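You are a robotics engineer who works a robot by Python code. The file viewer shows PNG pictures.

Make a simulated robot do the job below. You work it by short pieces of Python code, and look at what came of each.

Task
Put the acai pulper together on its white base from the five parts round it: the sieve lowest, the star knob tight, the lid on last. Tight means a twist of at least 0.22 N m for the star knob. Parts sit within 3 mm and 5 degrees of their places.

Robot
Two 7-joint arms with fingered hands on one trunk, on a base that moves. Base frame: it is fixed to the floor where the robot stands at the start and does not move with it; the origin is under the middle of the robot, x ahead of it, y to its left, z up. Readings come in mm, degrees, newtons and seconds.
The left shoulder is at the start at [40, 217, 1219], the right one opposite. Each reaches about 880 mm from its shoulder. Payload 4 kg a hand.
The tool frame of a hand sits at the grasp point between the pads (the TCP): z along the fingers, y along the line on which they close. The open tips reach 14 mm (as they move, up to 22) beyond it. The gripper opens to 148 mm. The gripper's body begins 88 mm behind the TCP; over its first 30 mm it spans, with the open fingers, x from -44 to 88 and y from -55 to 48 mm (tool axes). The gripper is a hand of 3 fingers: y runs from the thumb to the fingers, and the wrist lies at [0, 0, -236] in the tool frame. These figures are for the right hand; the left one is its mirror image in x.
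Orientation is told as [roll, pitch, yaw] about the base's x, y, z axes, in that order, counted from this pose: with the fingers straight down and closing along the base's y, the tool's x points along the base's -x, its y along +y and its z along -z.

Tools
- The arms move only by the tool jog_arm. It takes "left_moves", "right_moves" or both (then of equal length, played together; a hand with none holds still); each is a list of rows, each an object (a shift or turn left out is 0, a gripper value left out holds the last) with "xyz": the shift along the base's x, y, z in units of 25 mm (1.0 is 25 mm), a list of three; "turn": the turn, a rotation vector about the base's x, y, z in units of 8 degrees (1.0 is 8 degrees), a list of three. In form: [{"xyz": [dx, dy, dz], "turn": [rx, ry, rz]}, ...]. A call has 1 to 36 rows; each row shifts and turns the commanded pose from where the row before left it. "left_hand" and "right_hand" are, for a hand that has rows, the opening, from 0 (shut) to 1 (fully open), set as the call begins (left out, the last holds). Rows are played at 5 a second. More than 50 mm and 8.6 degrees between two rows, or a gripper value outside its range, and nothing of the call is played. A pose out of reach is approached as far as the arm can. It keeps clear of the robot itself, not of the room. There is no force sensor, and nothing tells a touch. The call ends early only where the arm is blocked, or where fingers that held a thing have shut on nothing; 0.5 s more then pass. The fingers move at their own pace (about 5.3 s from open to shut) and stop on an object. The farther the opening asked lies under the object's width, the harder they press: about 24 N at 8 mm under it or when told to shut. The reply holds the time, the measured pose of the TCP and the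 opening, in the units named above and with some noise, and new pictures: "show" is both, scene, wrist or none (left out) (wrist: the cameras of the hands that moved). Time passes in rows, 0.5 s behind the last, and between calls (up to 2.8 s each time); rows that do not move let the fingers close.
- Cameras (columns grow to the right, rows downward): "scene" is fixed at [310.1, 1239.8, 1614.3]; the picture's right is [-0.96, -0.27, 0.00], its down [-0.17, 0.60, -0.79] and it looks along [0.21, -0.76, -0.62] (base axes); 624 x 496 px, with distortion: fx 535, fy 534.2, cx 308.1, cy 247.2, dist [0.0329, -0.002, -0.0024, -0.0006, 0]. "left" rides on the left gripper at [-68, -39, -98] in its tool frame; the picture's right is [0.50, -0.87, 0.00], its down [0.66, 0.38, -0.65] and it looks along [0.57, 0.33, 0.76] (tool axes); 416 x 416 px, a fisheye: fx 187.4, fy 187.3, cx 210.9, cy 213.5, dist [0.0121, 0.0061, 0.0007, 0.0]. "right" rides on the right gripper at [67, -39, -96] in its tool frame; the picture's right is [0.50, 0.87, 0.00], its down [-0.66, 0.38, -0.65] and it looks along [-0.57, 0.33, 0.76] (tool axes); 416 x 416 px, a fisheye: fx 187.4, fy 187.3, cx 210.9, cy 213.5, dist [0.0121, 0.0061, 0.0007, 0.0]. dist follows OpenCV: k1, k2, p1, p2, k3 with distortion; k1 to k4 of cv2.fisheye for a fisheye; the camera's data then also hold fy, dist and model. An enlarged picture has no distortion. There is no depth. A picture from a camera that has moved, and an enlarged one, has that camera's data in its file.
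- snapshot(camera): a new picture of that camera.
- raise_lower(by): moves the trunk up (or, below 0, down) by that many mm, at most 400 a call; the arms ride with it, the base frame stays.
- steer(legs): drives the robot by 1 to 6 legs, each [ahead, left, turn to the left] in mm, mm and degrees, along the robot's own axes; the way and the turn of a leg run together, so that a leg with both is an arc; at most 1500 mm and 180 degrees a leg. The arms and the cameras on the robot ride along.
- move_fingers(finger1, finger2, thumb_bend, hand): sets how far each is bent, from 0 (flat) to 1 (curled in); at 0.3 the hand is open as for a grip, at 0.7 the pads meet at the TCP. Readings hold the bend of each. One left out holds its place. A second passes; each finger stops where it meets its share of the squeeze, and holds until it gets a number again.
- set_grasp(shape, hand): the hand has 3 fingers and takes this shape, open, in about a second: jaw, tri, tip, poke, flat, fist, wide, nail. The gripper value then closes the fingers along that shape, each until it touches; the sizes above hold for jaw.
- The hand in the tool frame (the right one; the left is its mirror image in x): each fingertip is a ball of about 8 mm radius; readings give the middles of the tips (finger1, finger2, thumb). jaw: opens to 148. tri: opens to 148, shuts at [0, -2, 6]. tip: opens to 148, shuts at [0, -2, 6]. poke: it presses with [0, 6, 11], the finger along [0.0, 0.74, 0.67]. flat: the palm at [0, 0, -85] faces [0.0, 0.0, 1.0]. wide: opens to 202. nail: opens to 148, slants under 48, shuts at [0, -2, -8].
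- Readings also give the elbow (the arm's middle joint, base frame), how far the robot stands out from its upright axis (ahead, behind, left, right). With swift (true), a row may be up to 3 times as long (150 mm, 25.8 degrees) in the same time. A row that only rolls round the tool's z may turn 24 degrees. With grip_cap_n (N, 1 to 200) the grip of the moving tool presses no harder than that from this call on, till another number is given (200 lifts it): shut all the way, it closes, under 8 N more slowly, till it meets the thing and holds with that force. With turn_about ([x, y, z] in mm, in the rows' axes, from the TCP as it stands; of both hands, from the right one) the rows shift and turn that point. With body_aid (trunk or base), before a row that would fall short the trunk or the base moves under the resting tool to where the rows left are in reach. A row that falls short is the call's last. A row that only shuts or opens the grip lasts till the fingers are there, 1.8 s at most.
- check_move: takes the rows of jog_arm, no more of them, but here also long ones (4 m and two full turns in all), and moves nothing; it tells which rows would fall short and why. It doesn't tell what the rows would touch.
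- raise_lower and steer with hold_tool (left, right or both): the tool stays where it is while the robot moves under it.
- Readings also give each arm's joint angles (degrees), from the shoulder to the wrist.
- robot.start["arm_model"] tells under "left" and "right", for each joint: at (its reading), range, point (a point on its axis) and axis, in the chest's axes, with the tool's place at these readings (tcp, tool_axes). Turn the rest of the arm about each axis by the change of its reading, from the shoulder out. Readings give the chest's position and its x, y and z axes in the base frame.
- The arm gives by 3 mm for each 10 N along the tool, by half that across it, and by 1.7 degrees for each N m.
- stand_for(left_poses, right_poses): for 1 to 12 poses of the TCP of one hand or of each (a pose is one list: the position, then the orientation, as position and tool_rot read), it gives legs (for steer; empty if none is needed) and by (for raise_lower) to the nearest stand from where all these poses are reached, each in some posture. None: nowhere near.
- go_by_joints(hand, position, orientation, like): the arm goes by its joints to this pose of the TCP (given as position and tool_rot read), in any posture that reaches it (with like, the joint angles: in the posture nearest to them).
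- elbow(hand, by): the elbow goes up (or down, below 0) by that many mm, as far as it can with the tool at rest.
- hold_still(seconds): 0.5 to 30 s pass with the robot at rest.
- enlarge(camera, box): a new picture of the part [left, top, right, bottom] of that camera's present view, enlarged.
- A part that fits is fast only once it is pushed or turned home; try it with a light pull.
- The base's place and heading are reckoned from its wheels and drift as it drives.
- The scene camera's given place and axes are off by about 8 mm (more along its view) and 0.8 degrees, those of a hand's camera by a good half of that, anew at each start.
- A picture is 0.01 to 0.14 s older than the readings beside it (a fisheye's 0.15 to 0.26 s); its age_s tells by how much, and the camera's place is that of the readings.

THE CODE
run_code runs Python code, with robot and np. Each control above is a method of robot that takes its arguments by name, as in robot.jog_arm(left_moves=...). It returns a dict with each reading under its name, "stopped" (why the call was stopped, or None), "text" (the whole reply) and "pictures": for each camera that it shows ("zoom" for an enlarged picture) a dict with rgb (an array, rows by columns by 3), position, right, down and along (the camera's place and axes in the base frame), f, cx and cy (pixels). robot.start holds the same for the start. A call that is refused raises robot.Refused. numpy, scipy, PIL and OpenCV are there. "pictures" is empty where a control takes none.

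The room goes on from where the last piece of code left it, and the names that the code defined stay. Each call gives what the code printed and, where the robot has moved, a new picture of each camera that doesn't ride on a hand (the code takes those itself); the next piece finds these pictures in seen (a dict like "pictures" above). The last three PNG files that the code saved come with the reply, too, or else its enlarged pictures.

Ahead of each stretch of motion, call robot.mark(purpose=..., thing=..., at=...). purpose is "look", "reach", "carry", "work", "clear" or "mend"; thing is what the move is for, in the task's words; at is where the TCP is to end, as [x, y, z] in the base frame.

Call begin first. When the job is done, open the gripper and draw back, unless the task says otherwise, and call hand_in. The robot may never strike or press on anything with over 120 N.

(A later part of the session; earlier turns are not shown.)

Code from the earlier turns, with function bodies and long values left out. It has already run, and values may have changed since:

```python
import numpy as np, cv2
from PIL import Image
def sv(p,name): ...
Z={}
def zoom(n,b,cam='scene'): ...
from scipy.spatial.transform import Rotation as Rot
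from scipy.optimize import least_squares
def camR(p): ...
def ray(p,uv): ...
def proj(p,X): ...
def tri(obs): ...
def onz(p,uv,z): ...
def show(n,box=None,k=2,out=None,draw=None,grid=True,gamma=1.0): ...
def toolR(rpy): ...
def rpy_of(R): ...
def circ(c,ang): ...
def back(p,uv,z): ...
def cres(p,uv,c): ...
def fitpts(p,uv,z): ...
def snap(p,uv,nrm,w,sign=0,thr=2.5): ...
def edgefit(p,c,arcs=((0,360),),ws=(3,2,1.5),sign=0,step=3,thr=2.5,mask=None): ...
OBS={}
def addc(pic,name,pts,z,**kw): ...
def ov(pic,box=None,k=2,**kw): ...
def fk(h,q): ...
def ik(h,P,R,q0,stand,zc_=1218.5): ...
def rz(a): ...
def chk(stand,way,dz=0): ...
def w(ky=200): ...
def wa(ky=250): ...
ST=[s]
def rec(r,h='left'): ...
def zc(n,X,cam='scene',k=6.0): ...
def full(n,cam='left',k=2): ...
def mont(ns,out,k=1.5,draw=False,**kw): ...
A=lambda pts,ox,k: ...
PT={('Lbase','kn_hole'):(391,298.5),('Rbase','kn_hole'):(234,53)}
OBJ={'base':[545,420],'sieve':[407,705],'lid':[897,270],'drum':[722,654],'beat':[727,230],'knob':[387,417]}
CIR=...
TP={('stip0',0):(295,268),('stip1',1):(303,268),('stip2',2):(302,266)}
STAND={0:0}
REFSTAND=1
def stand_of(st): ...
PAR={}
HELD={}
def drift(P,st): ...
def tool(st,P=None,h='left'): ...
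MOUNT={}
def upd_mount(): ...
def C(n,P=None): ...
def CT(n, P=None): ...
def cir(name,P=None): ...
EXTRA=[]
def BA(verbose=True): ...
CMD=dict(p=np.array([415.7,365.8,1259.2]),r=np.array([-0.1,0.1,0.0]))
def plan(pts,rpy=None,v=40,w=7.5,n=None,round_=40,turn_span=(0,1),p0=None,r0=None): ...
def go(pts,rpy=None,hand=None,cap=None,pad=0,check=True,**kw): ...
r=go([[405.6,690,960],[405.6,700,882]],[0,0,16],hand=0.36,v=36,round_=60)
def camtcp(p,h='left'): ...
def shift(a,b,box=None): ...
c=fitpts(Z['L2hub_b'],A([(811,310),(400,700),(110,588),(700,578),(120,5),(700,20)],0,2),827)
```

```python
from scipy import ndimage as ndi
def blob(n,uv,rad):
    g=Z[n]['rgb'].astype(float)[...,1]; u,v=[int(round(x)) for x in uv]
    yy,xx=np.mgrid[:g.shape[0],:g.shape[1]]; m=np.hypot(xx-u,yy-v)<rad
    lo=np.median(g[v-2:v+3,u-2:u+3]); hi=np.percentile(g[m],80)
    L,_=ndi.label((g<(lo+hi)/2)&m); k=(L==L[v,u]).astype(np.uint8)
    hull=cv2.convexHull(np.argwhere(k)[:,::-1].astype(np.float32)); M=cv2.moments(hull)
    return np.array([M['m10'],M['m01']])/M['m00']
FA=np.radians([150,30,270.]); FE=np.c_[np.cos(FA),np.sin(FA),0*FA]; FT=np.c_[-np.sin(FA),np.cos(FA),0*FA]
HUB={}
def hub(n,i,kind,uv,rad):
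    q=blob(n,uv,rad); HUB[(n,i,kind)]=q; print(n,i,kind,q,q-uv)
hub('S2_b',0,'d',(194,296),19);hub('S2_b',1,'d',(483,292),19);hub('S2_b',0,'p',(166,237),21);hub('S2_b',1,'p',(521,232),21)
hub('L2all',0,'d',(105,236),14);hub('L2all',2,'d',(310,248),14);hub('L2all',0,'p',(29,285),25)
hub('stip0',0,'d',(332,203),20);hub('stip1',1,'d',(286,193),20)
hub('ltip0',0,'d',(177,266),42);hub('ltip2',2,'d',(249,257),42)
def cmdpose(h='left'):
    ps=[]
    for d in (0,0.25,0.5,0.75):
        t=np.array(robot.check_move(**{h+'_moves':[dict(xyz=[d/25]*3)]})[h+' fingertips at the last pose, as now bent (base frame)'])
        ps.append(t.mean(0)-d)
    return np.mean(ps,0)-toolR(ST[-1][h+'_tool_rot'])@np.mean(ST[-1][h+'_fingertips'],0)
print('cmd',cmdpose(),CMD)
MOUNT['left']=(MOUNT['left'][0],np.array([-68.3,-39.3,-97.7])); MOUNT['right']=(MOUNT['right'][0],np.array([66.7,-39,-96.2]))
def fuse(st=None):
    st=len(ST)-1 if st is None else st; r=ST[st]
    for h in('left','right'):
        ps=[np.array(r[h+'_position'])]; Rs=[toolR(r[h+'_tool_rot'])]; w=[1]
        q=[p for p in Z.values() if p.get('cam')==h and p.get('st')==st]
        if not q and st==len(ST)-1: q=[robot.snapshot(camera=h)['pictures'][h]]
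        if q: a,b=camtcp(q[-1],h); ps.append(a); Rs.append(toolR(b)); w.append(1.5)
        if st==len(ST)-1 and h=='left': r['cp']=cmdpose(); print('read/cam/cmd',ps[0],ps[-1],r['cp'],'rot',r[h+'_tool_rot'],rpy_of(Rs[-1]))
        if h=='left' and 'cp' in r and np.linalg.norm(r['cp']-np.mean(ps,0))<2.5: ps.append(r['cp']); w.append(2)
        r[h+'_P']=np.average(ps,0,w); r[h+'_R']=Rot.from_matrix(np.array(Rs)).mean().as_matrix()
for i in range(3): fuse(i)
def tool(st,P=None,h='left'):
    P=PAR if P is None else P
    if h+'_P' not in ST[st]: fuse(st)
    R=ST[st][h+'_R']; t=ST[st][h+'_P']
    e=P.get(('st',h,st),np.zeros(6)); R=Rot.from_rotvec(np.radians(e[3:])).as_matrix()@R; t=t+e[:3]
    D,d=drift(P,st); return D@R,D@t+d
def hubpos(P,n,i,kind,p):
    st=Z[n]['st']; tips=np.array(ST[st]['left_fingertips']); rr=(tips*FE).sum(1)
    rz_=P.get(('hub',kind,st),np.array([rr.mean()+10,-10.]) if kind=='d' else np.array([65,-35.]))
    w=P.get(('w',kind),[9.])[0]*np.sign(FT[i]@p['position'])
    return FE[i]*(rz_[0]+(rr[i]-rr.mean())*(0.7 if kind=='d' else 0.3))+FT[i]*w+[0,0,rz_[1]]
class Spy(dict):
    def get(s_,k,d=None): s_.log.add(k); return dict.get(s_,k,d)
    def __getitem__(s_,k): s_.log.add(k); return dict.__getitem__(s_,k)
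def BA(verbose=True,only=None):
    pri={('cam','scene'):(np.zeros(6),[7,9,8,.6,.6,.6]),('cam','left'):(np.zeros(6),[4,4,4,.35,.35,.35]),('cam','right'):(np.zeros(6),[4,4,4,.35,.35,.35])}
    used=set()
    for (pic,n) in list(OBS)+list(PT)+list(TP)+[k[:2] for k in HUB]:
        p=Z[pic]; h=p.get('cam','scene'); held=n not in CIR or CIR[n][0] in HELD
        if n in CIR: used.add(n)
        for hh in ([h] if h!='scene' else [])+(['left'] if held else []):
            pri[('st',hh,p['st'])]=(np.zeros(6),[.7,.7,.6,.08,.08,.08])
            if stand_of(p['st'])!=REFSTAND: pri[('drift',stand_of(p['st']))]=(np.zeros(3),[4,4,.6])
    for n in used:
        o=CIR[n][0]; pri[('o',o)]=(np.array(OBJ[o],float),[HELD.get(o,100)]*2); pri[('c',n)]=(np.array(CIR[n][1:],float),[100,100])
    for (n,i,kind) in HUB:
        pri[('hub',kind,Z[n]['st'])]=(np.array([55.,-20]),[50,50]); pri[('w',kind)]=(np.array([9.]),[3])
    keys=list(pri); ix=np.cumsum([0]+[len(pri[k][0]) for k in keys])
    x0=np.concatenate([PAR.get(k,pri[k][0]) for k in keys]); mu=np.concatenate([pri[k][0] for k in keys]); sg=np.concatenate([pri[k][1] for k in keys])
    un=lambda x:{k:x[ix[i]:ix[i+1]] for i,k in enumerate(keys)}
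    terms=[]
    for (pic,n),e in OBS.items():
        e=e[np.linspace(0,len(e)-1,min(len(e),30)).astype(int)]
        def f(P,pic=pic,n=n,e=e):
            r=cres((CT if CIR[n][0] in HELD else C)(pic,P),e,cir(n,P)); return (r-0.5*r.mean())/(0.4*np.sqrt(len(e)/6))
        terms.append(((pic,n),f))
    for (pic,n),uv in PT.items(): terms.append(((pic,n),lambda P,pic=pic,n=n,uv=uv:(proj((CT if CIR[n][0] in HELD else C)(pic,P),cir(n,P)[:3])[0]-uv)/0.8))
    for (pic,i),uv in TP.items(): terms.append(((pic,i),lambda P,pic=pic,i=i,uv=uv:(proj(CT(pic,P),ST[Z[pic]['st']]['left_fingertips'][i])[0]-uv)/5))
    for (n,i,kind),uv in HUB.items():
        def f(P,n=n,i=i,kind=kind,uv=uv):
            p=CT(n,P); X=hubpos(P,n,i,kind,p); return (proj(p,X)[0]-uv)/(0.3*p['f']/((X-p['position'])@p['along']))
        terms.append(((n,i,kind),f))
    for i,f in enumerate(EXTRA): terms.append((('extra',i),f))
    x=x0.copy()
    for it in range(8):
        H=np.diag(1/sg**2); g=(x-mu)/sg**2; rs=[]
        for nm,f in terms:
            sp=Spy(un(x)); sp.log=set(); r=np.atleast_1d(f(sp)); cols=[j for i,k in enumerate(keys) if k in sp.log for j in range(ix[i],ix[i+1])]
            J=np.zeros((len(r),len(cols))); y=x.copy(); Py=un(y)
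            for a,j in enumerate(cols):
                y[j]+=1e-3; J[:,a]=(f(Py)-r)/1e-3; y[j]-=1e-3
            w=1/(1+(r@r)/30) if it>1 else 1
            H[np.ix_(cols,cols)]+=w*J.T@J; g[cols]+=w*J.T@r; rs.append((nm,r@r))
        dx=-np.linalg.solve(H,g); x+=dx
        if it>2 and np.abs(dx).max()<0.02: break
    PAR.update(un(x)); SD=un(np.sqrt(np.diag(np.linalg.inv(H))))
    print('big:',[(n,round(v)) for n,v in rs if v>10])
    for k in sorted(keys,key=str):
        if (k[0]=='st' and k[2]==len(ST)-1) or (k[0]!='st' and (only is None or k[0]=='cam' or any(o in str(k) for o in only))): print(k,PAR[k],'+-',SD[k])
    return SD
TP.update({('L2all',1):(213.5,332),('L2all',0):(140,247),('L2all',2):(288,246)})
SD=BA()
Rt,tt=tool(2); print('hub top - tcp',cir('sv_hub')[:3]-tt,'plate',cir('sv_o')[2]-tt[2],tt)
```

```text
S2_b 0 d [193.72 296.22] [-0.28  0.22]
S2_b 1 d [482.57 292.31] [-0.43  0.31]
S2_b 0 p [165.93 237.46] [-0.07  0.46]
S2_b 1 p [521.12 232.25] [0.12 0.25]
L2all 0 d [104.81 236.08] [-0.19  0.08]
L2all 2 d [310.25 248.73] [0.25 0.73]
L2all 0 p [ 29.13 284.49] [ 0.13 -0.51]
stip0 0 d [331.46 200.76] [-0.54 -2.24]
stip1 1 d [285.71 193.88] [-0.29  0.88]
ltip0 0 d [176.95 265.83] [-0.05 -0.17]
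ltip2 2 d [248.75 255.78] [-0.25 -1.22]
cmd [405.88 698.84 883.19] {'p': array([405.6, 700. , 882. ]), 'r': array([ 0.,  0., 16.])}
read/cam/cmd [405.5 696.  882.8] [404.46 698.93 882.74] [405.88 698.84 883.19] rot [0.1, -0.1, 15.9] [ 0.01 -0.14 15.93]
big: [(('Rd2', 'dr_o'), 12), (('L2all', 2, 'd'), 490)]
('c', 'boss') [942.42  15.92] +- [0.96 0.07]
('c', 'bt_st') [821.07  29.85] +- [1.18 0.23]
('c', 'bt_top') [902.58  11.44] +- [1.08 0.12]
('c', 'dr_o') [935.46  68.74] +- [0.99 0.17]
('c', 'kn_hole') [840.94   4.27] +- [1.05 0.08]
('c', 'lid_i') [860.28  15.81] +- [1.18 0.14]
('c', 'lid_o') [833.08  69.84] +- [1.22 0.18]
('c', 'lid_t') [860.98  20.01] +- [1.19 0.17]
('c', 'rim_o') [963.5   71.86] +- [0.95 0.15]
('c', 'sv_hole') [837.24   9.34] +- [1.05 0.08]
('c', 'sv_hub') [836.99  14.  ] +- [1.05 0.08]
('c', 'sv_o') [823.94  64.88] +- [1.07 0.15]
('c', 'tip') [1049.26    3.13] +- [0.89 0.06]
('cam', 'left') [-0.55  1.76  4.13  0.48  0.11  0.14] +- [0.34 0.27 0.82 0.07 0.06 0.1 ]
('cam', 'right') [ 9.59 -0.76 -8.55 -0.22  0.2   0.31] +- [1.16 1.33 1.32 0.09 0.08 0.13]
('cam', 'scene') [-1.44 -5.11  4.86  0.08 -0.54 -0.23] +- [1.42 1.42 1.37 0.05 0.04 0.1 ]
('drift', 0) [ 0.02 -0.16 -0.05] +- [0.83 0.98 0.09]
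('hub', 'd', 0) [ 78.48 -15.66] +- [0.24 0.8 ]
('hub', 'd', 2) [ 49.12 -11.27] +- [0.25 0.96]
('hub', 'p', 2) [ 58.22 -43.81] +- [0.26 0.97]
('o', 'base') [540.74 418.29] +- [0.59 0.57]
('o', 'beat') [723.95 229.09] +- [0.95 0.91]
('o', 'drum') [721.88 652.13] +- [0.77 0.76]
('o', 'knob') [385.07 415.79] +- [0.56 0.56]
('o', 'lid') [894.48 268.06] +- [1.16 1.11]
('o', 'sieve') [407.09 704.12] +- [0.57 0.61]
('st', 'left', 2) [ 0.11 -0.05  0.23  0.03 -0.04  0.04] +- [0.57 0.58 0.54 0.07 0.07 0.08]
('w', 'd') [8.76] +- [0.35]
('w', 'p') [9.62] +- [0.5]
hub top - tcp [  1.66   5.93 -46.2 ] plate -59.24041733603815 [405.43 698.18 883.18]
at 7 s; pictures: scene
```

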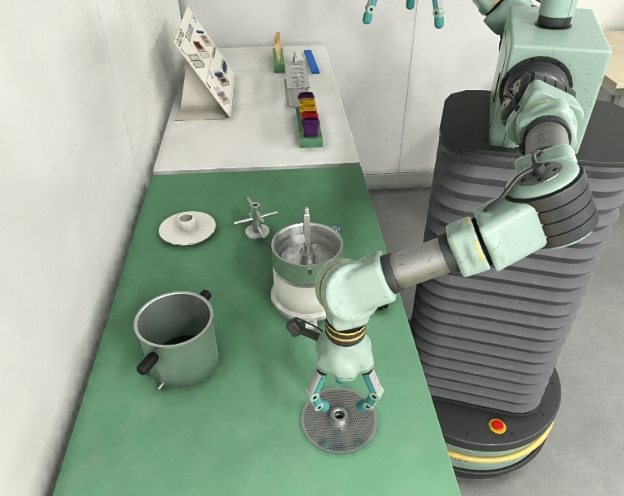

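```python
for k in [k for k in HUB if k[1]==2]: del HUB[k]
SD=BA()
Rt,tt=tool(2); print('hub top - tcp',cir('sv_hub')[:3]-tt,'plate',cir('sv_o')[2]-tt[2],tt)
def ballpts(p,c,r=8):
    d=np.array(c)-p['position']; d/=np.linalg.norm(d); a=np.cross(d,[0,0,1.]);a/=np.linalg.norm(a); b=np.cross(d,a); t=np.radians(np.arange(0,360,12))
    return proj(p,np.array(c)+r*(np.cos(t)[:,None]*a+np.sin(t)[:,None]*b))
def balls(n): return [ballpts(CT(n),c) for c in ST[Z[n]['st']]['left_fingertips']]
show('L2all',[60,180,360,380],4,draw=balls('L2all'))
show('S2_b',[90,90,590,420],2.5,draw=balls('S2_b'))
Image.fromarray(np.hstack([show('stip%d'%i,[240,170,380,320],3,draw=balls('stip%d'%i),out='t') for i in range(3)])).save('t.png')
```

```text
big: [(('Rd2', 'dr_o'), 12)]
('c', 'boss') [942.24  15.93] +- [0.97 0.08]
('c', 'bt_st') [820.78  29.86] +- [1.2  0.23]
('c', 'bt_top') [902.32  11.44] +- [1.09 0.12]
('c', 'dr_o') [935.27  68.76] +- [1.   0.17]
('c', 'kn_hole') [840.7    4.27] +- [1.07 0.08]
('c', 'lid_i') [859.98  15.81] +- [1.2  0.14]
('c', 'lid_o') [832.77  69.86] +- [1.23 0.18]
('c', 'lid_t') [860.68  20.02] +- [1.2  0.17]
('c', 'rim_o') [963.33  71.87] +- [0.95 0.15]
('c', 'sv_hole') [837.     9.35] +- [1.06 0.08]
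('c', 'sv_hub') [836.75  14.01] +- [1.06 0.08]
('c', 'sv_o') [823.69  64.9 ] +- [1.08 0.15]
('c', 'tip') [1049.14    3.13] +- [0.9  0.06]
('cam', 'left') [-0.72  2.    4.31  0.48  0.12  0.1 ] +- [0.36 0.31 0.83 0.07 0.07 0.12]
('cam', 'right') [ 9.31 -0.75 -8.54 -0.22  0.2   0.29] +- [1.22 1.34 1.32 0.09 0.08 0.14]
('cam', 'scene') [-1.84 -4.88  5.16  0.1  -0.54 -0.19] +- [1.52 1.43 1.38 0.06 0.04 0.11]
('drift', 0) [ 0.11 -0.24 -0.05] +- [0.83 0.99 0.09]
('hub', 'd', 0) [ 78.48 -15.77] +- [0.27 0.81]
('hub', 'd', 2) [ 49.4  -11.05] +- [0.28 0.99]
('hub', 'p', 2) [ 58.37 -43.84] +- [0.27 0.98]
('o', 'base') [540.89 418.52] +- [0.61 0.59]
('o', 'beat') [724.29 229.39] +- [1.01 0.94]
('o', 'drum') [721.96 652.54] +- [0.77 0.82]
('o', 'knob') [385.17 415.92] +- [0.57 0.58]
('o', 'lid') [894.87 268.47] +- [1.21 1.16]
('o', 'sieve') [407.02 704.34] +- [0.58 0.63]
('st', 'left', 2) [ 0.02 -0.04  0.22  0.02 -0.02  0.04] +- [0.59 0.58 0.54 0.08 0.07 0.08]
('w', 'd') [8.78] +- [0.39]
('w', 'p') [9.84] +- [0.52]
hub top - tcp [  1.67   6.14 -46.42] plate -59.47528302838691 [405.35 698.2  883.17]
at 7 s; pictures: L2all.png, S2_b.png, t.png
```

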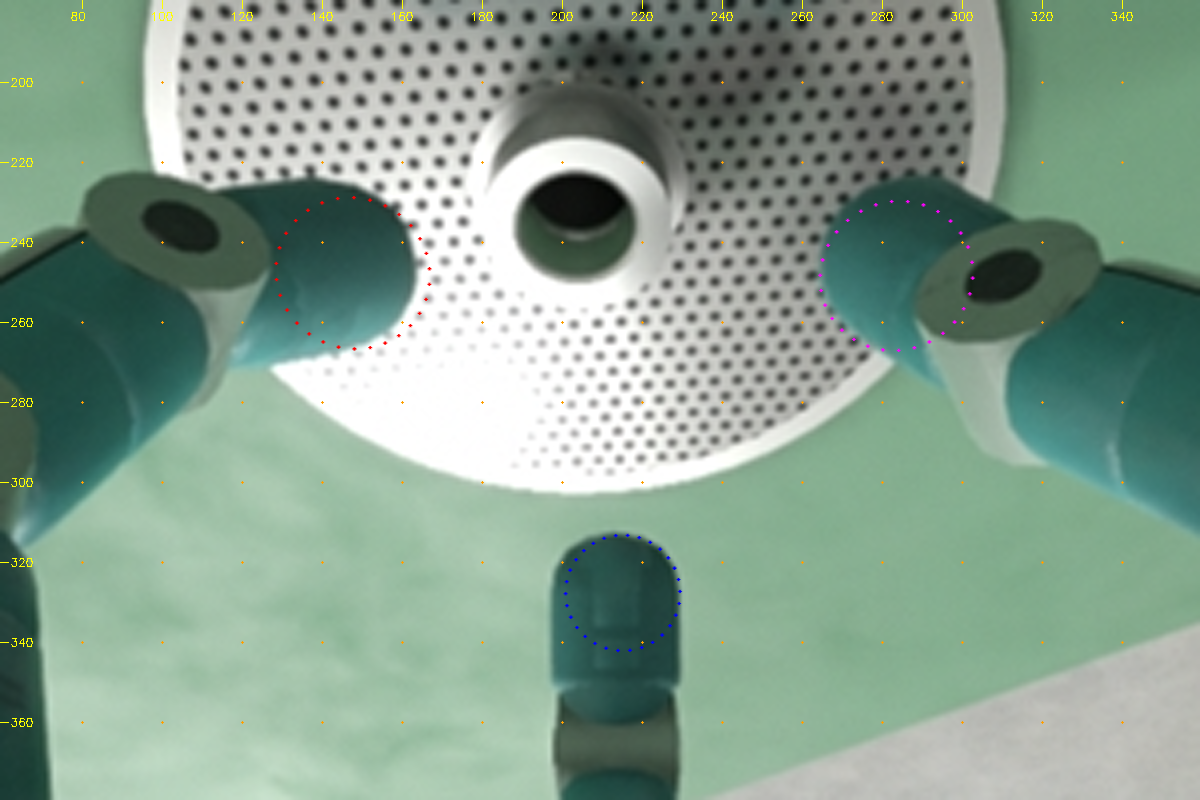

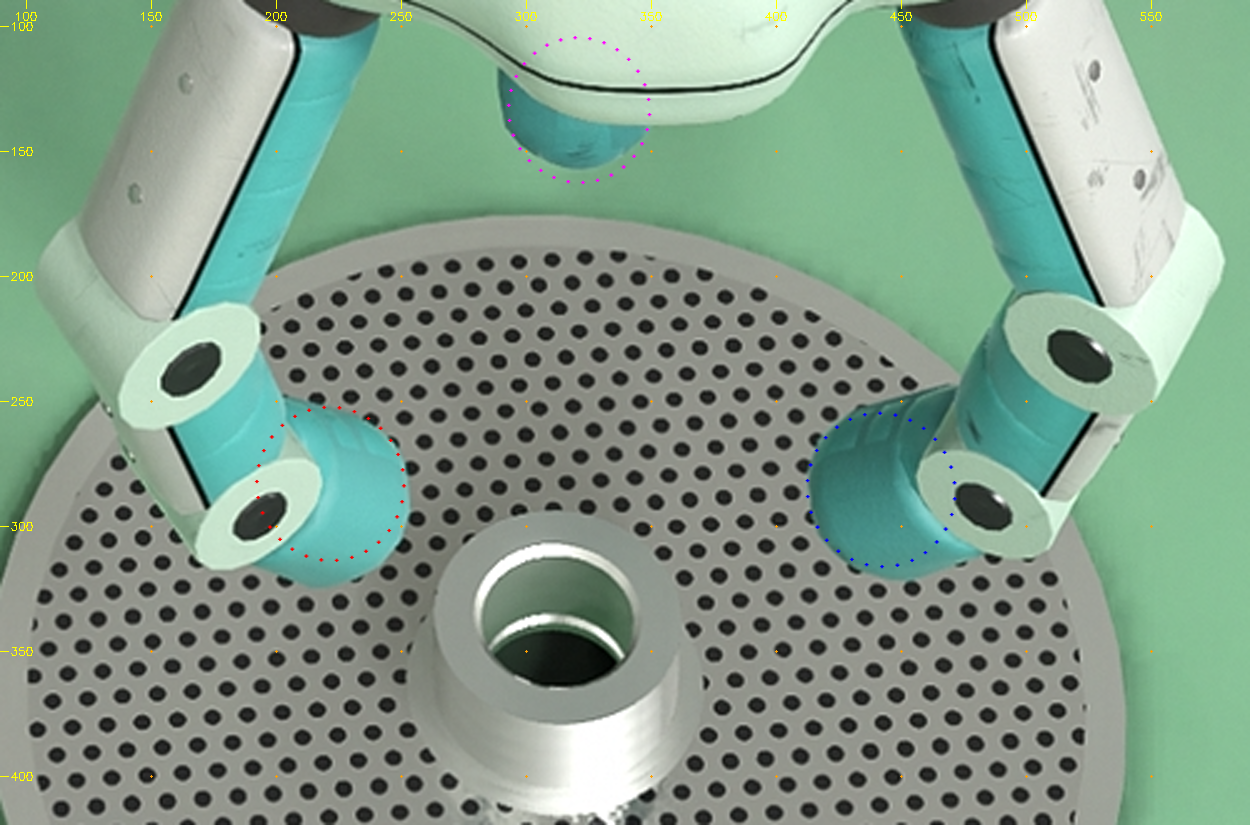

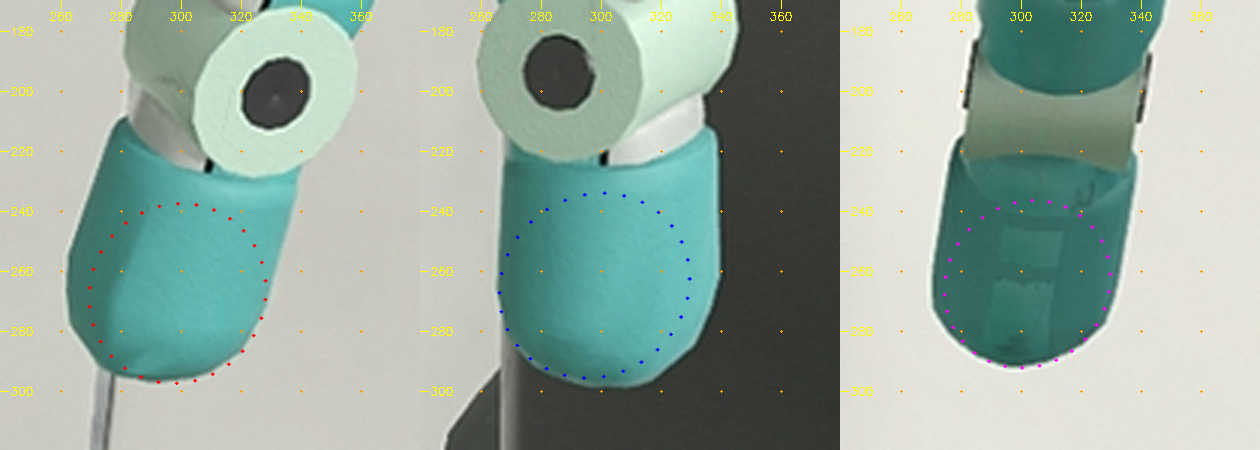

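```python
CMD['p']=cmdpose()
p=CMD['p']+[1.5,5.9,-43.9]
go([p+[0,0,18],p],v=10,round_=12)
def grip(val,cap=None,n=2):
    a=dict(left_moves=[dict(xyz=[0,0,0])]*n,left_hand=val)
    if cap is not None: a['grip_cap_n']=cap
    r=robot.jog_arm(**a); r['cmd']=(CMD['p'].copy(),CMD['r'].copy()); return rec(r)
grip(0,18)
zc('L4hub',[407,704,835],'left',3.2); zc('L4all',[407,704,835],'left',2.0); zc('S4',[407,704,835],'scene',6); fuse()
show('L4all',None,2.5);show('S4')
```

```text
st 3 t 9.5 stopped None pos [408.2, 705.5, 839.0] rot [0.0, -0.2, 16.1] open 53.0 
  q [19.4, 91.8, -50.8, 78.7, -100.5, 69.7, -107.8] tips [[-29.8, 16.4, 5.7], [30.1, 17.4, 6.7], [0.2, -33.6, 6.3]] chest [118.4, 32.6, 1217.4]
  rows 8 err [ 0.82  0.76 -0.29] [ 0.  -0.2  0.1]
st 4 t 11.3 stopped None pos [408.7, 705.3, 838.5] rot [-0.1, -0.3, 16.0] open 24.8 
  q [19.4, 91.7, -50.7, 78.8, -100.6, 69.7, -107.8] tips [[-15.5, 9.4, 5.3], [17.1, 9.7, 4.1], [0.1, -20.3, 5.0]] chest [118.5, 32.9, 1217.4]
read/cam/cmd [408.7 705.3 838.5] [406.9  703.88 837.77] [407.2  704.58 838.76] rot [-0.1, -0.3, 16.0] [ 0.02 -0.12 15.98]
at 11 s; pictures: scene, L4all.png, S4.png
```

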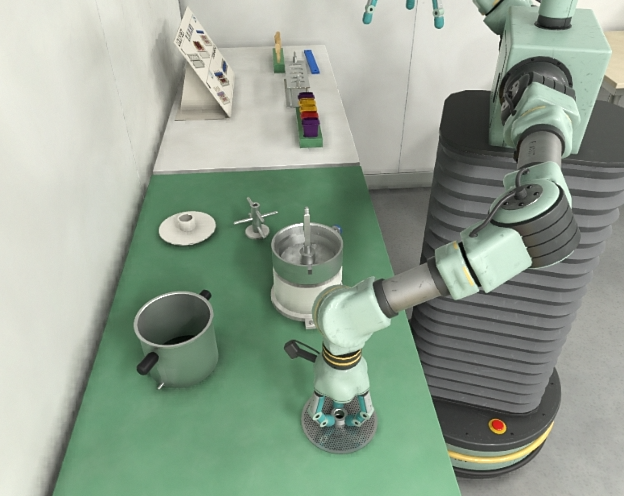

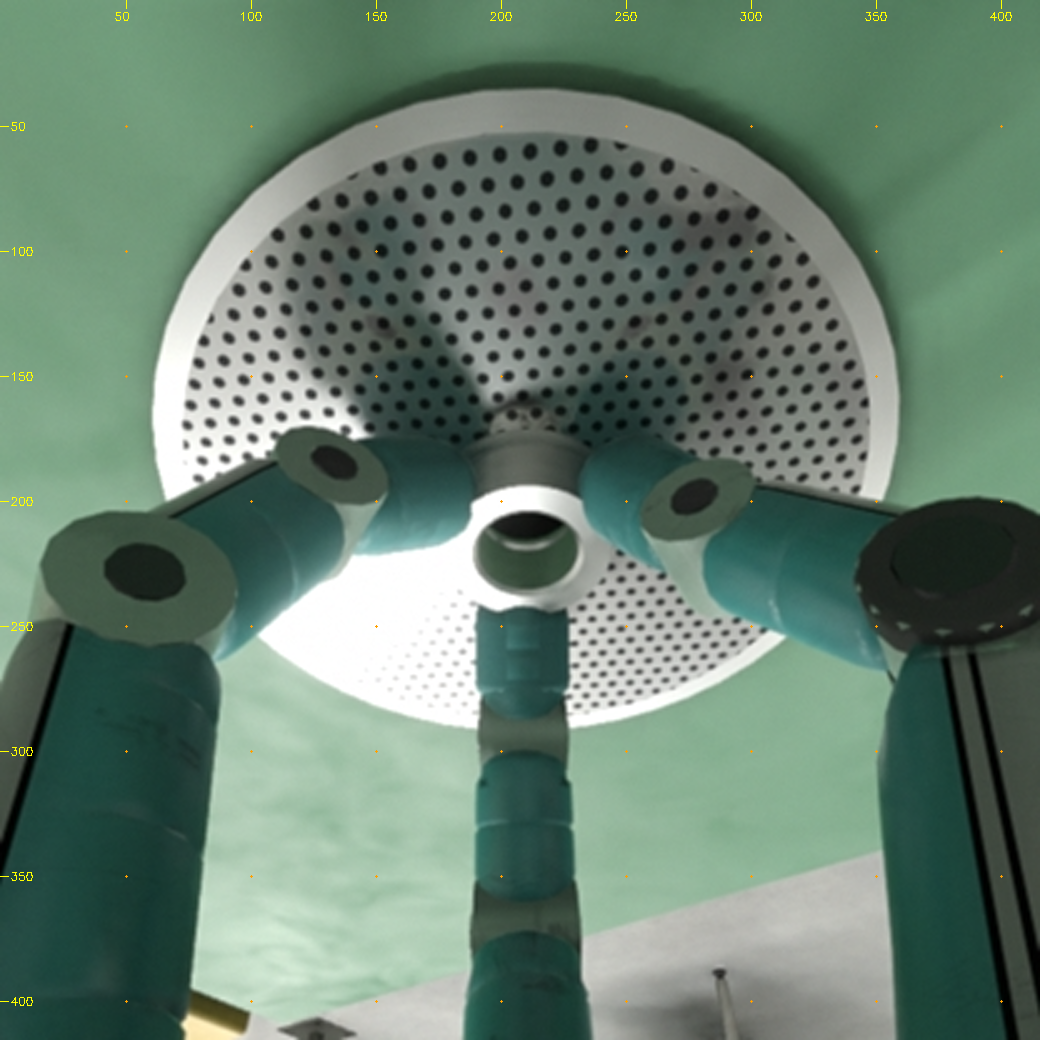

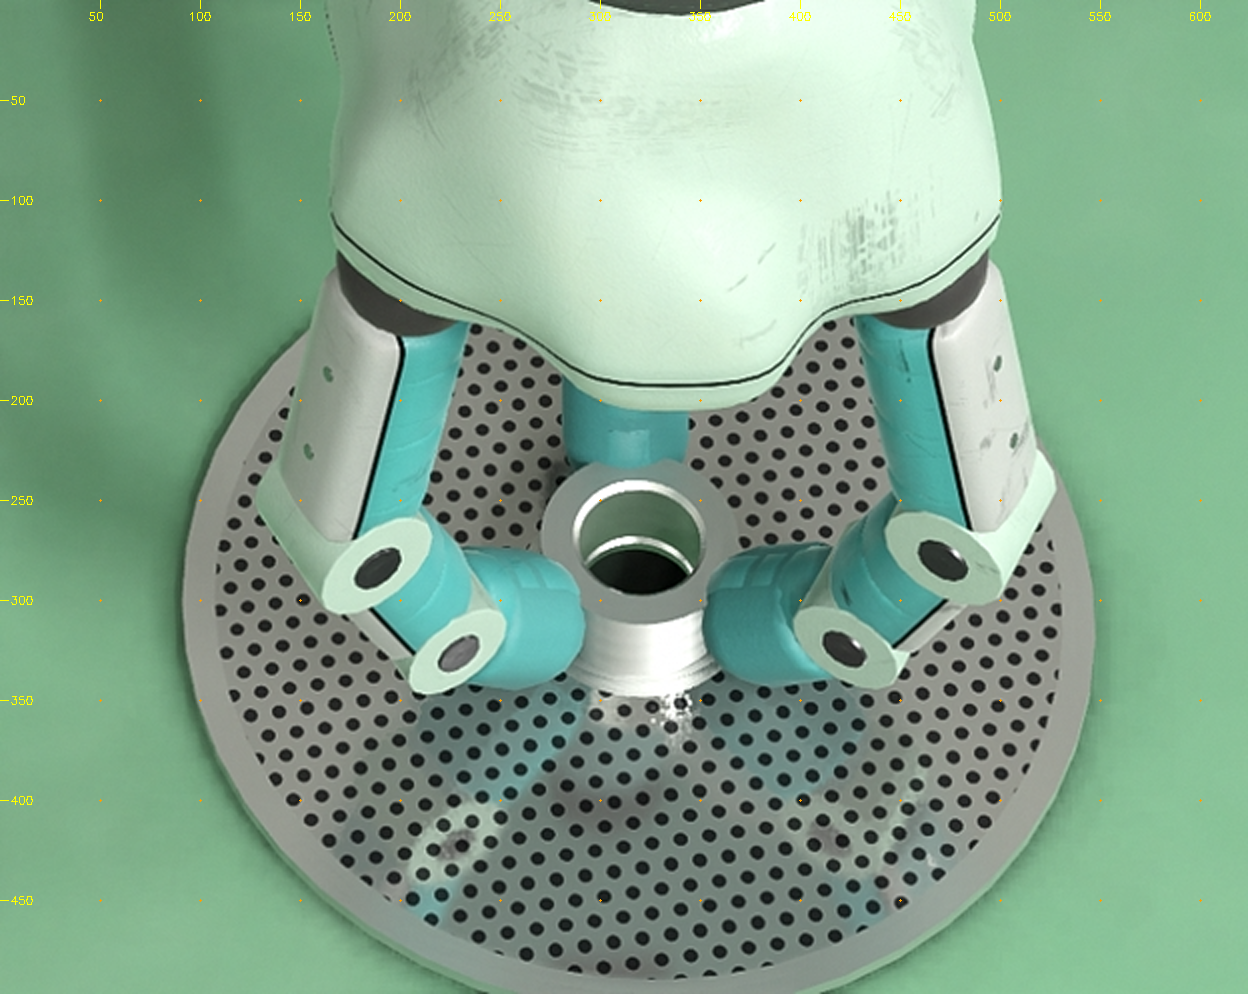

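```python
def inframe(p,R,t):
    p=dict(p); p['position']=R.T@(p['position']-t)
    for k in('right','down','along'): p[k]=R.T@p[k]
    return p
def pR(x): return Rot.from_rotvec(np.radians([x[3],x[4],0])).as_matrix()
def teal(n):
    h=cv2.cvtColor(Z[n]['rgb'],cv2.COLOR_RGB2HSV); m=(h[...,0]>80)&(h[...,0]<100)&(h[...,1]>95)
    m=ndi.binary_dilation(ndi.binary_opening(m,iterations=2),iterations=4); H,W=m.shape
    return lambda q:0<=q[0]<W and 0<=q[1]<H and not m[int(q[1]),int(q[0])]
def posefit(items,x0,ws=(5,3,2,1.5),tilt=True,fixz=None):
    # items: (pic, local z, r, sign, arcs)
    x=np.array(x0,float); cams={it[0]:C(it[0]) for it in items}; mk={n:teal(n) for n in cams}
    for w in ws:
        E=[]
        for n,z,r,sg,arcs in items:
            p=inframe(cams[n],pR(x),x[:3]); c=np.array([0,0,z,r]); ang=np.concatenate([np.arange(a,b,4) for a,b in (arcs or [(0,360)])])
            uv=proj(p,circ(c,ang)); tg=proj(p,circ(c,ang+0.1))-uv; tg/=np.linalg.norm(tg,axis=1)[:,None]
            nn=np.c_[tg[:,1],-tg[:,0]]; nn*=np.sign(((uv-proj(p,c[:3]))*nn).sum(1))[:,None]
            m=np.array([mk[n](q) for q in uv]); E.append(snap(p,uv[m],nn[m],w,sg))
        def f(x,parts=False):
            rr=[cres(inframe(cams[it[0]],pR(x),x[:3]),e,np.array([0,0,it[1],it[2]])) if len(e) else np.zeros(0) for it,e in zip(items,E)]
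            if parts: return rr
            return np.concatenate(rr+[x[3:]*(0.01 if tilt else 300)]*20+([[(x[2]-fixz)*50]]*20 if fixz else []))
        x=least_squares(f,x,loss='cauchy',f_scale=0.3*w).x
    print('pose',x,[(len(r),round(float(np.median(r)),2),round(float(np.median(np.abs(r))),2)) for r in f(x,True) if len(r)])
    return x
def drawpose(n,x,cs): 
    p=inframe(C(n),pR(x),np.array(x[:3])); return [proj(p,circ(np.array([0,0,z,r]),np.arange(0,360,6 if r>10 else 15))) for z,r in cs]
x=posefit([('L4all',-13.05,64.9,-1,None),('L4hub',0.25,9.35,1,None),('S4',-13.05,64.9,0,None),('S4',0.25,9.35,0,None)],[407,704.3,836.8,0,0])
Rt,tt=tool(4); print('in tool',Rt.T@(x[:3]-tt))
B=cir('tip')[:3]; off=x[:3]-tt
tgt=B+[0,0,16+12]-off
robot.mark(purpose='carry',thing='sieve',at=(B+[0,0,-90]).tolist())
p=CMD['p']
go([p+[0,0,25]],v=9)
zc('L5hub',CMD['p'],'left',3.2); zc('L5all',CMD['p'],'left',2.0); zc('S5',CMD['p']-[0,0,15],'scene',6)
Rt,tt=tool(5)
x=posefit([('L5all',-13.05,64.9,-1,None),('L5hub',0.25,9.35,1,None),('S5',-13.05,64.9,0,None),('S5',0.25,9.35,0,None)],np.r_[tt+off,0,0]); print('in tool',Rt.T@(x[:3]-tt))
show('S5',draw=drawpose('S5',x,[(-13.05,64.9),(0.25,9.35)]))
```

```text
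pose [407.32 704.51 835.58   0.3    0.05] [(70, 0.16, 0.17), (70, -0.04, 0.15), (35, 0.4, 0.7), (44, -0.04, 0.38)]
in tool [0.12 0.04 2.79]
st 5 t 12.7 stopped None pos [407.4, 704.0, 863.9] rot [-0.1, -0.3, 16.0] open 24.8 
  q [20.1, 94.5, -49.8, 80.8, -100.2, 72.0, -108.2] tips [[-15.5, 9.4, 5.3], [17.1, 9.7, 4.1], [0.1, -20.3, 5.0]] chest [118.5, 33.0, 1217.4]
  rows 5 err [ 0.02 -0.74 -0.39] [-0.1 -0.3  0. ]
read/cam/cmd [407.4 704.  863.9] [407.55 704.04 864.21] [407.2  704.58 863.76] rot [-0.1, -0.3, 16.0] [-0.08 -0.11 15.95]
pose [406.52 704.25 860.24   0.34   0.38] [(28, 0.22, 0.26), (68, -0.01, 0.12), (53, -0.08, 0.38), (37, -0.14, 0.29)]
in tool [0.83 0.22 3.7 ]
at 13 s; pictures: scene, S5.png
```

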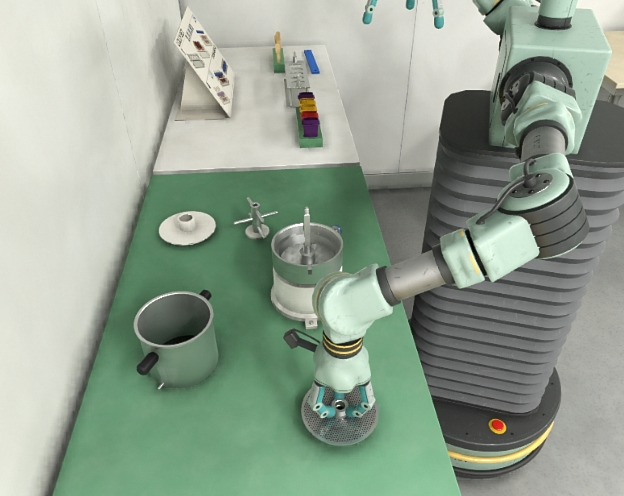

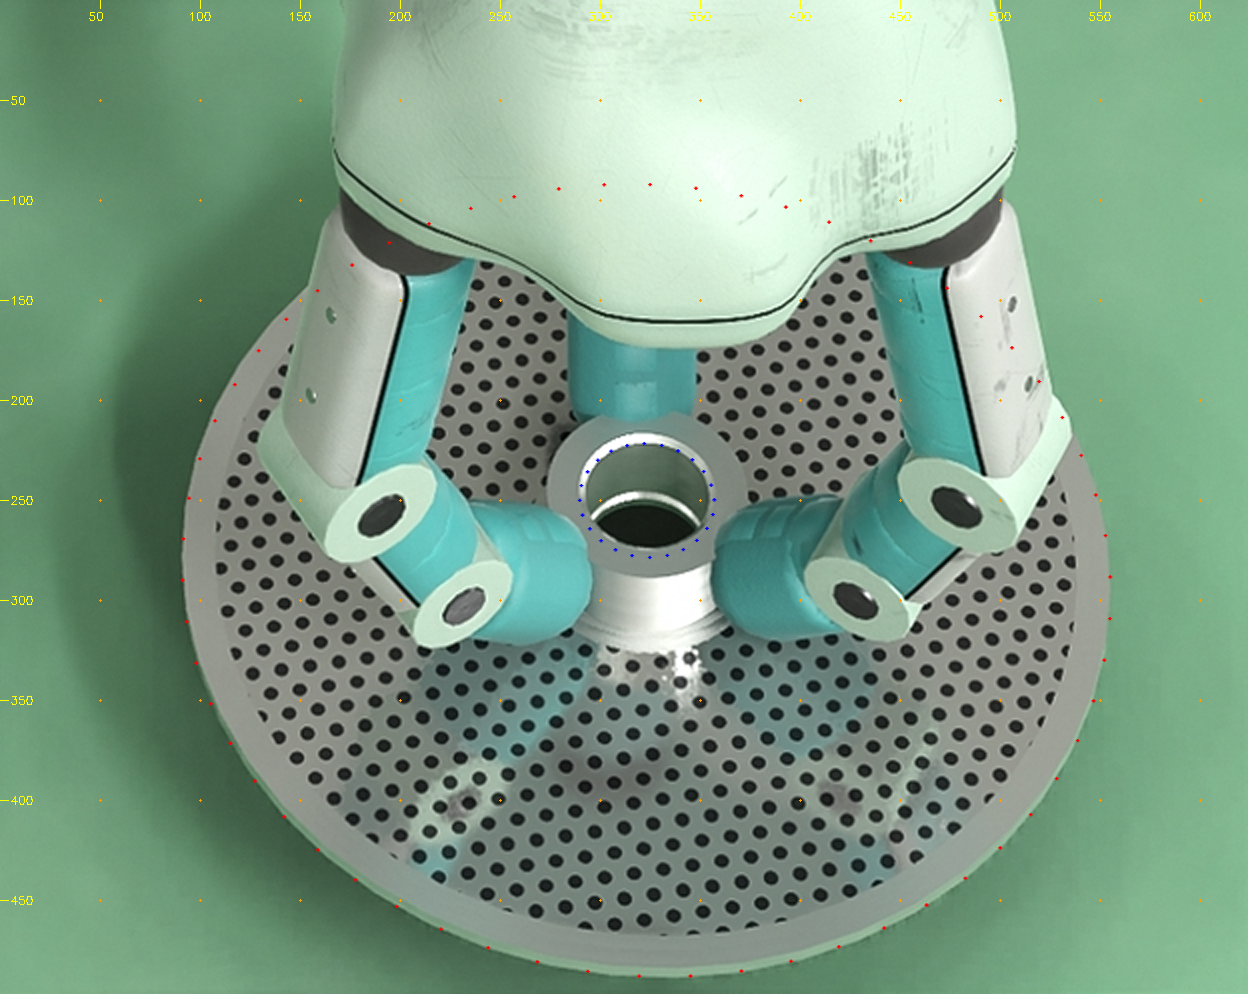

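```python
print(Z['L4hub']['cx'],Z['L4hub']['cy'],Z['L5hub']['cx'],Z['L5hub']['cy'],shift('L4hub','L5hub',[150,20,270,300]))
off=np.array([0,0,-2.0]); tgt=B+[0,0,26]-off; print(tgt)
p=CMD['p']
r=go([p+[0,0,70],[480,575,1090],tgt+[0,0,14],tgt],v=32,round_=60)
st=len(ST)-1
zc('L6all',CMD['p']-[0,0,50],'left',2.0); zc('L6hub',CMD['p'],'left',3.2); zc('S6',B-[0,0,30],'scene',5); zc('R6',B-[0,0,20],'right',5)
Rt,tt=tool(st)
show('L6all',None,2.5,draw=[proj(C('L6all'),circ(cir('rim_o'),np.arange(0,360,5)))]);show('S6',draw=[proj(C('S6'),circ(cir('rim_o'),np.arange(0,360,5)))]);show('R6')
```

```text
207.4 237.1 210.9 226.7 ((4.554699520409017, -10.672900758638093), 0.6535521882551688)
[ 540.89  418.52 1077.14]
st 6 t 15.0 stopped stopped in row 9 (left hand): the held thing left the tool; the commanded pose is now the measured one pos [449.0, 625.8, 1027.8] rot [0.0, -0.2, 16.2] open 1.2 
  q [19.3, 99.0, -20.5, 96.4, -115.6, 106.4, -104.4] tips [[-6.6, 3.8, 5.3], [7.8, 4.8, 5.9], [0.2, -10.4, 6.0]] chest [118.4, 32.5, 1217.2]
  rows 18 err [-91.89 207.28 -49.34] [ 0.  -0.2  0.2]
read/cam/cmd [ 449.   625.8 1027.8] [ 448.3   625.49 1028.58] [ 448.89  625.74 1027.28] rot [0.0, -0.2, 16.2] [ 0.03 -0.12 15.97]
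at 15 s; pictures: scene, L6all.png, S6.png, R6.png
```

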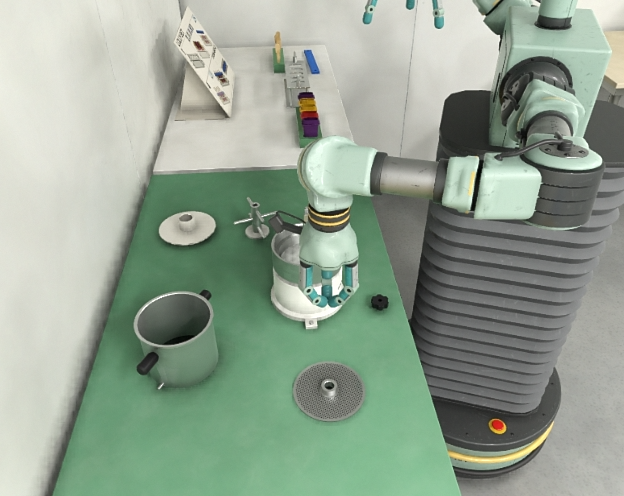

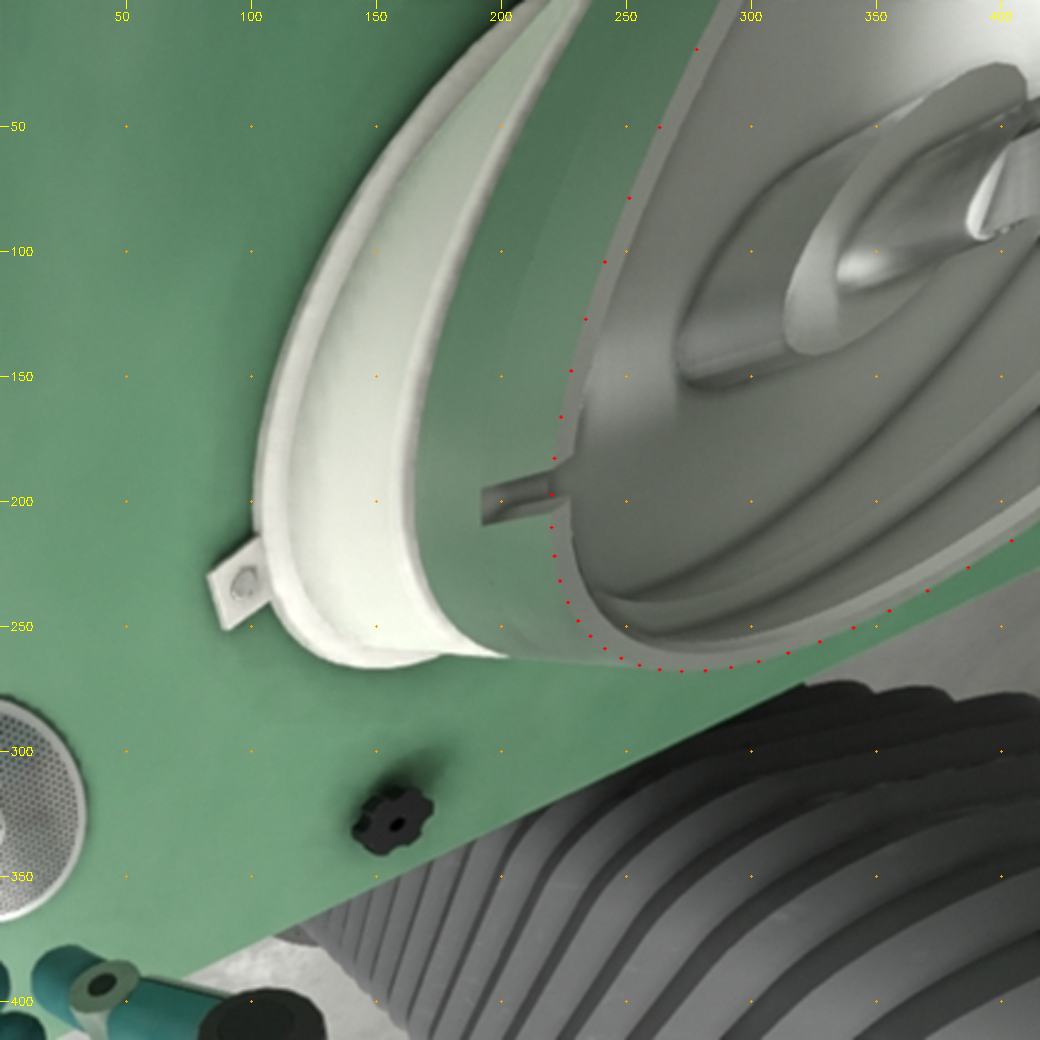

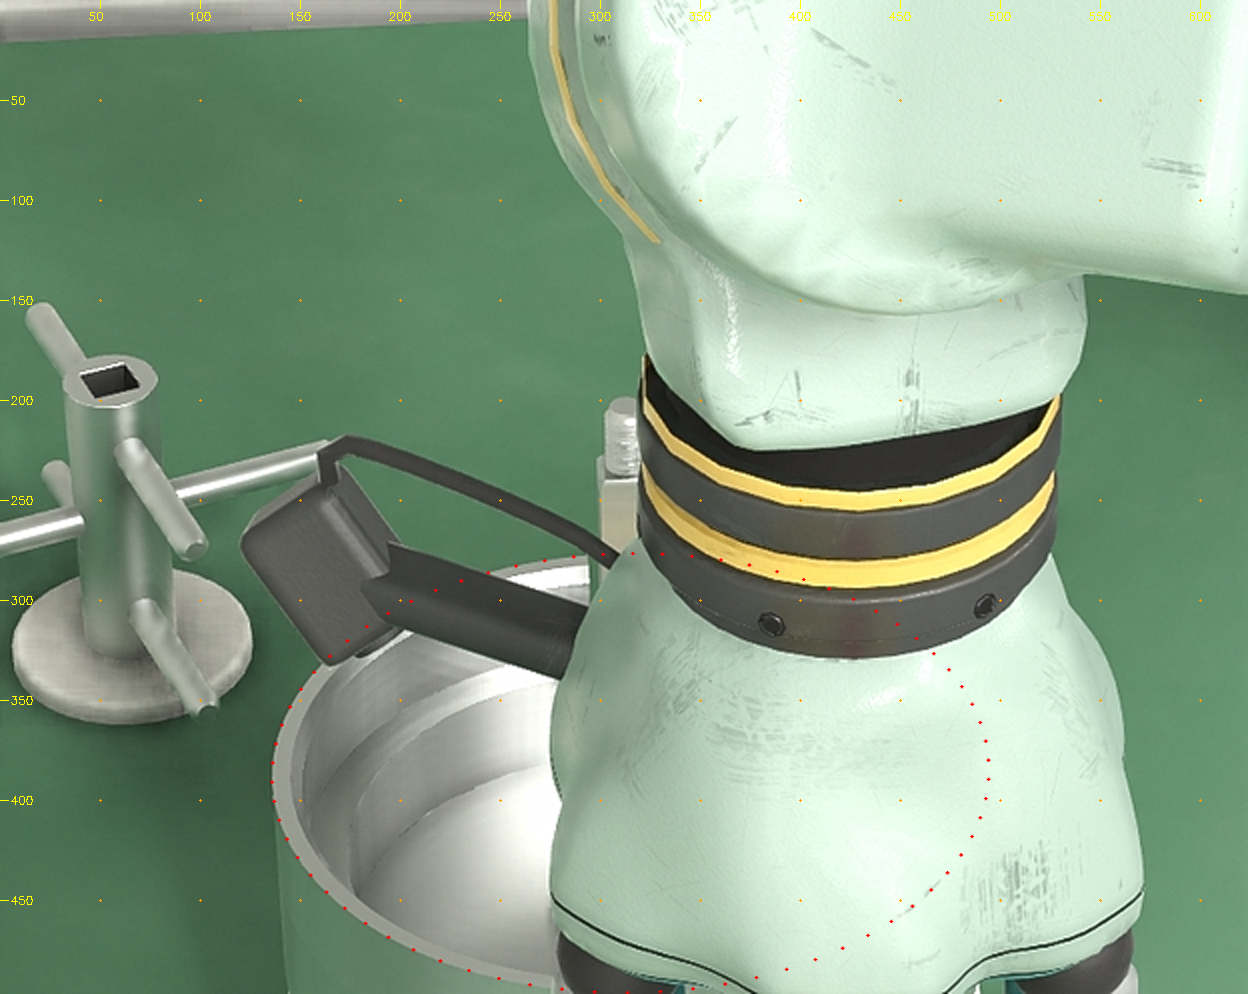

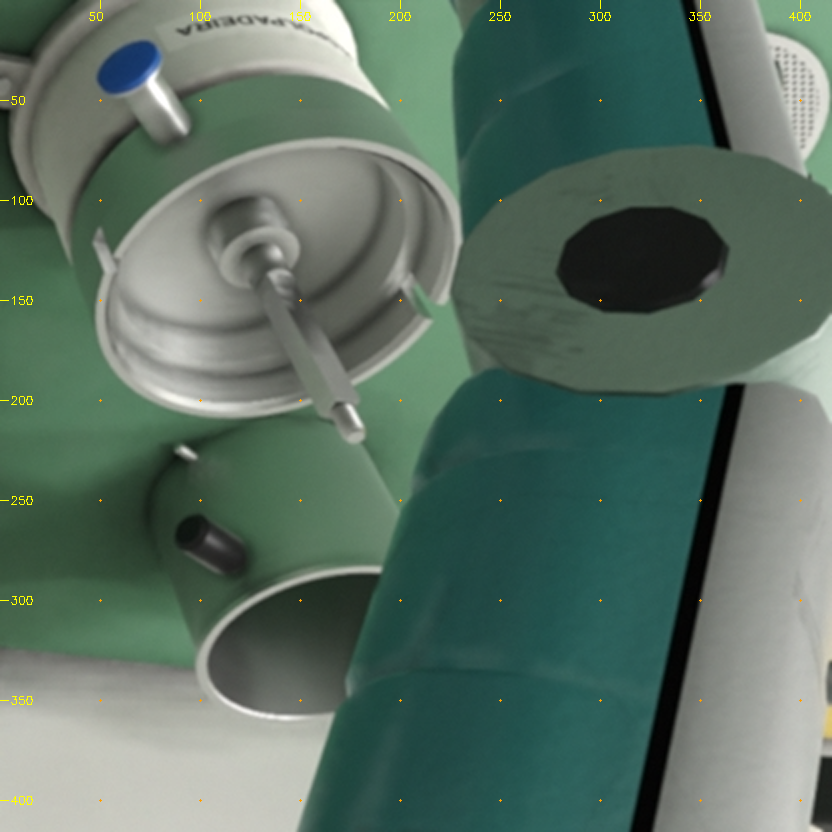

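```python
print(ST[-1]['text'])
CMD['p']=cmdpose(); CMD['r']=np.array([0.0,-0.15,16.05])
X=onz(seen['scene'],(329,386),837); print(X)
zc('S6s',X-[0,0,8]); zc('S6h',CMD['p']); zc('L6h',CMD['p'],'left',3.2); zc('L6s',X,'left',4)
show('L5hub',[60,120,360,330],4,draw=balls('L5hub'))
show('S5',[180,160,480,350],4,draw=balls('S5'))
Image.fromarray(np.hstack([show('S6h',[170,150,450,330],3,draw=balls('S6h'),out='t'),show('L6h',[80,150,340,330],3,draw=balls('L6h'),out='t')])).save('t.png')
```

```text
time: 15.0
left_position: [449.0, 625.8, 1027.8]
left_tool_rot: [0.0, -0.2, 16.2]
left_opening: 1.2
left_shape: jaw
left_bend: [0.7, 0.69, 0.69]
left_fingertips: [[-6.6, 3.8, 5.3], [7.8, 4.8, 5.9], [0.2, -10.4, 6.0]]
left_joint angles: [19.3, 99.0, -20.5, 96.4, -115.6, 106.4, -104.4]
left_elbow: [167.1, 606.5, 1271.3]
right_position: [427.3, 58.4, 1311.8]
right_tool_rot: [-0.1, 0.2, 0.0]
right_opening: 147.8
right_shape: jaw
right_bend: [0.3, 0.3, 0.3]
right_fingertips: [[70.5, 40.9, 5.5], [-71.5, 41.1, 5.9], [-0.9, -81.5, 6.2]]
right_joint angles: [128.8, 7.7, -73.1, 93.1, -98.3, 134.1, 137.7]
right_elbow: [432.7, -206.0, 1455.6]
left joints allow a turn about the tool's z of: [70.0, -280.0]
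trunk travel left (down, up): [-389.0, 117.0]
robot x, y, heading: [115.9, 27.6, -0.0]
stands out: [439.0, 276.0, 661.0, 296.0]
chest position: [118.4, 32.5, 1217.2]
chest axes: [[1.0, -0.0004, -0.003], [0.0004, 1.0, -0.0026], [0.003, 0.0026, 1.0]]
stopped in row 9 (left hand): the held thing left the tool; the commanded pose is now the measured one
[432.7  660.77 837.  ]
at 15 s; pictures: scene, L5hub.png, S5.png, t.png
```

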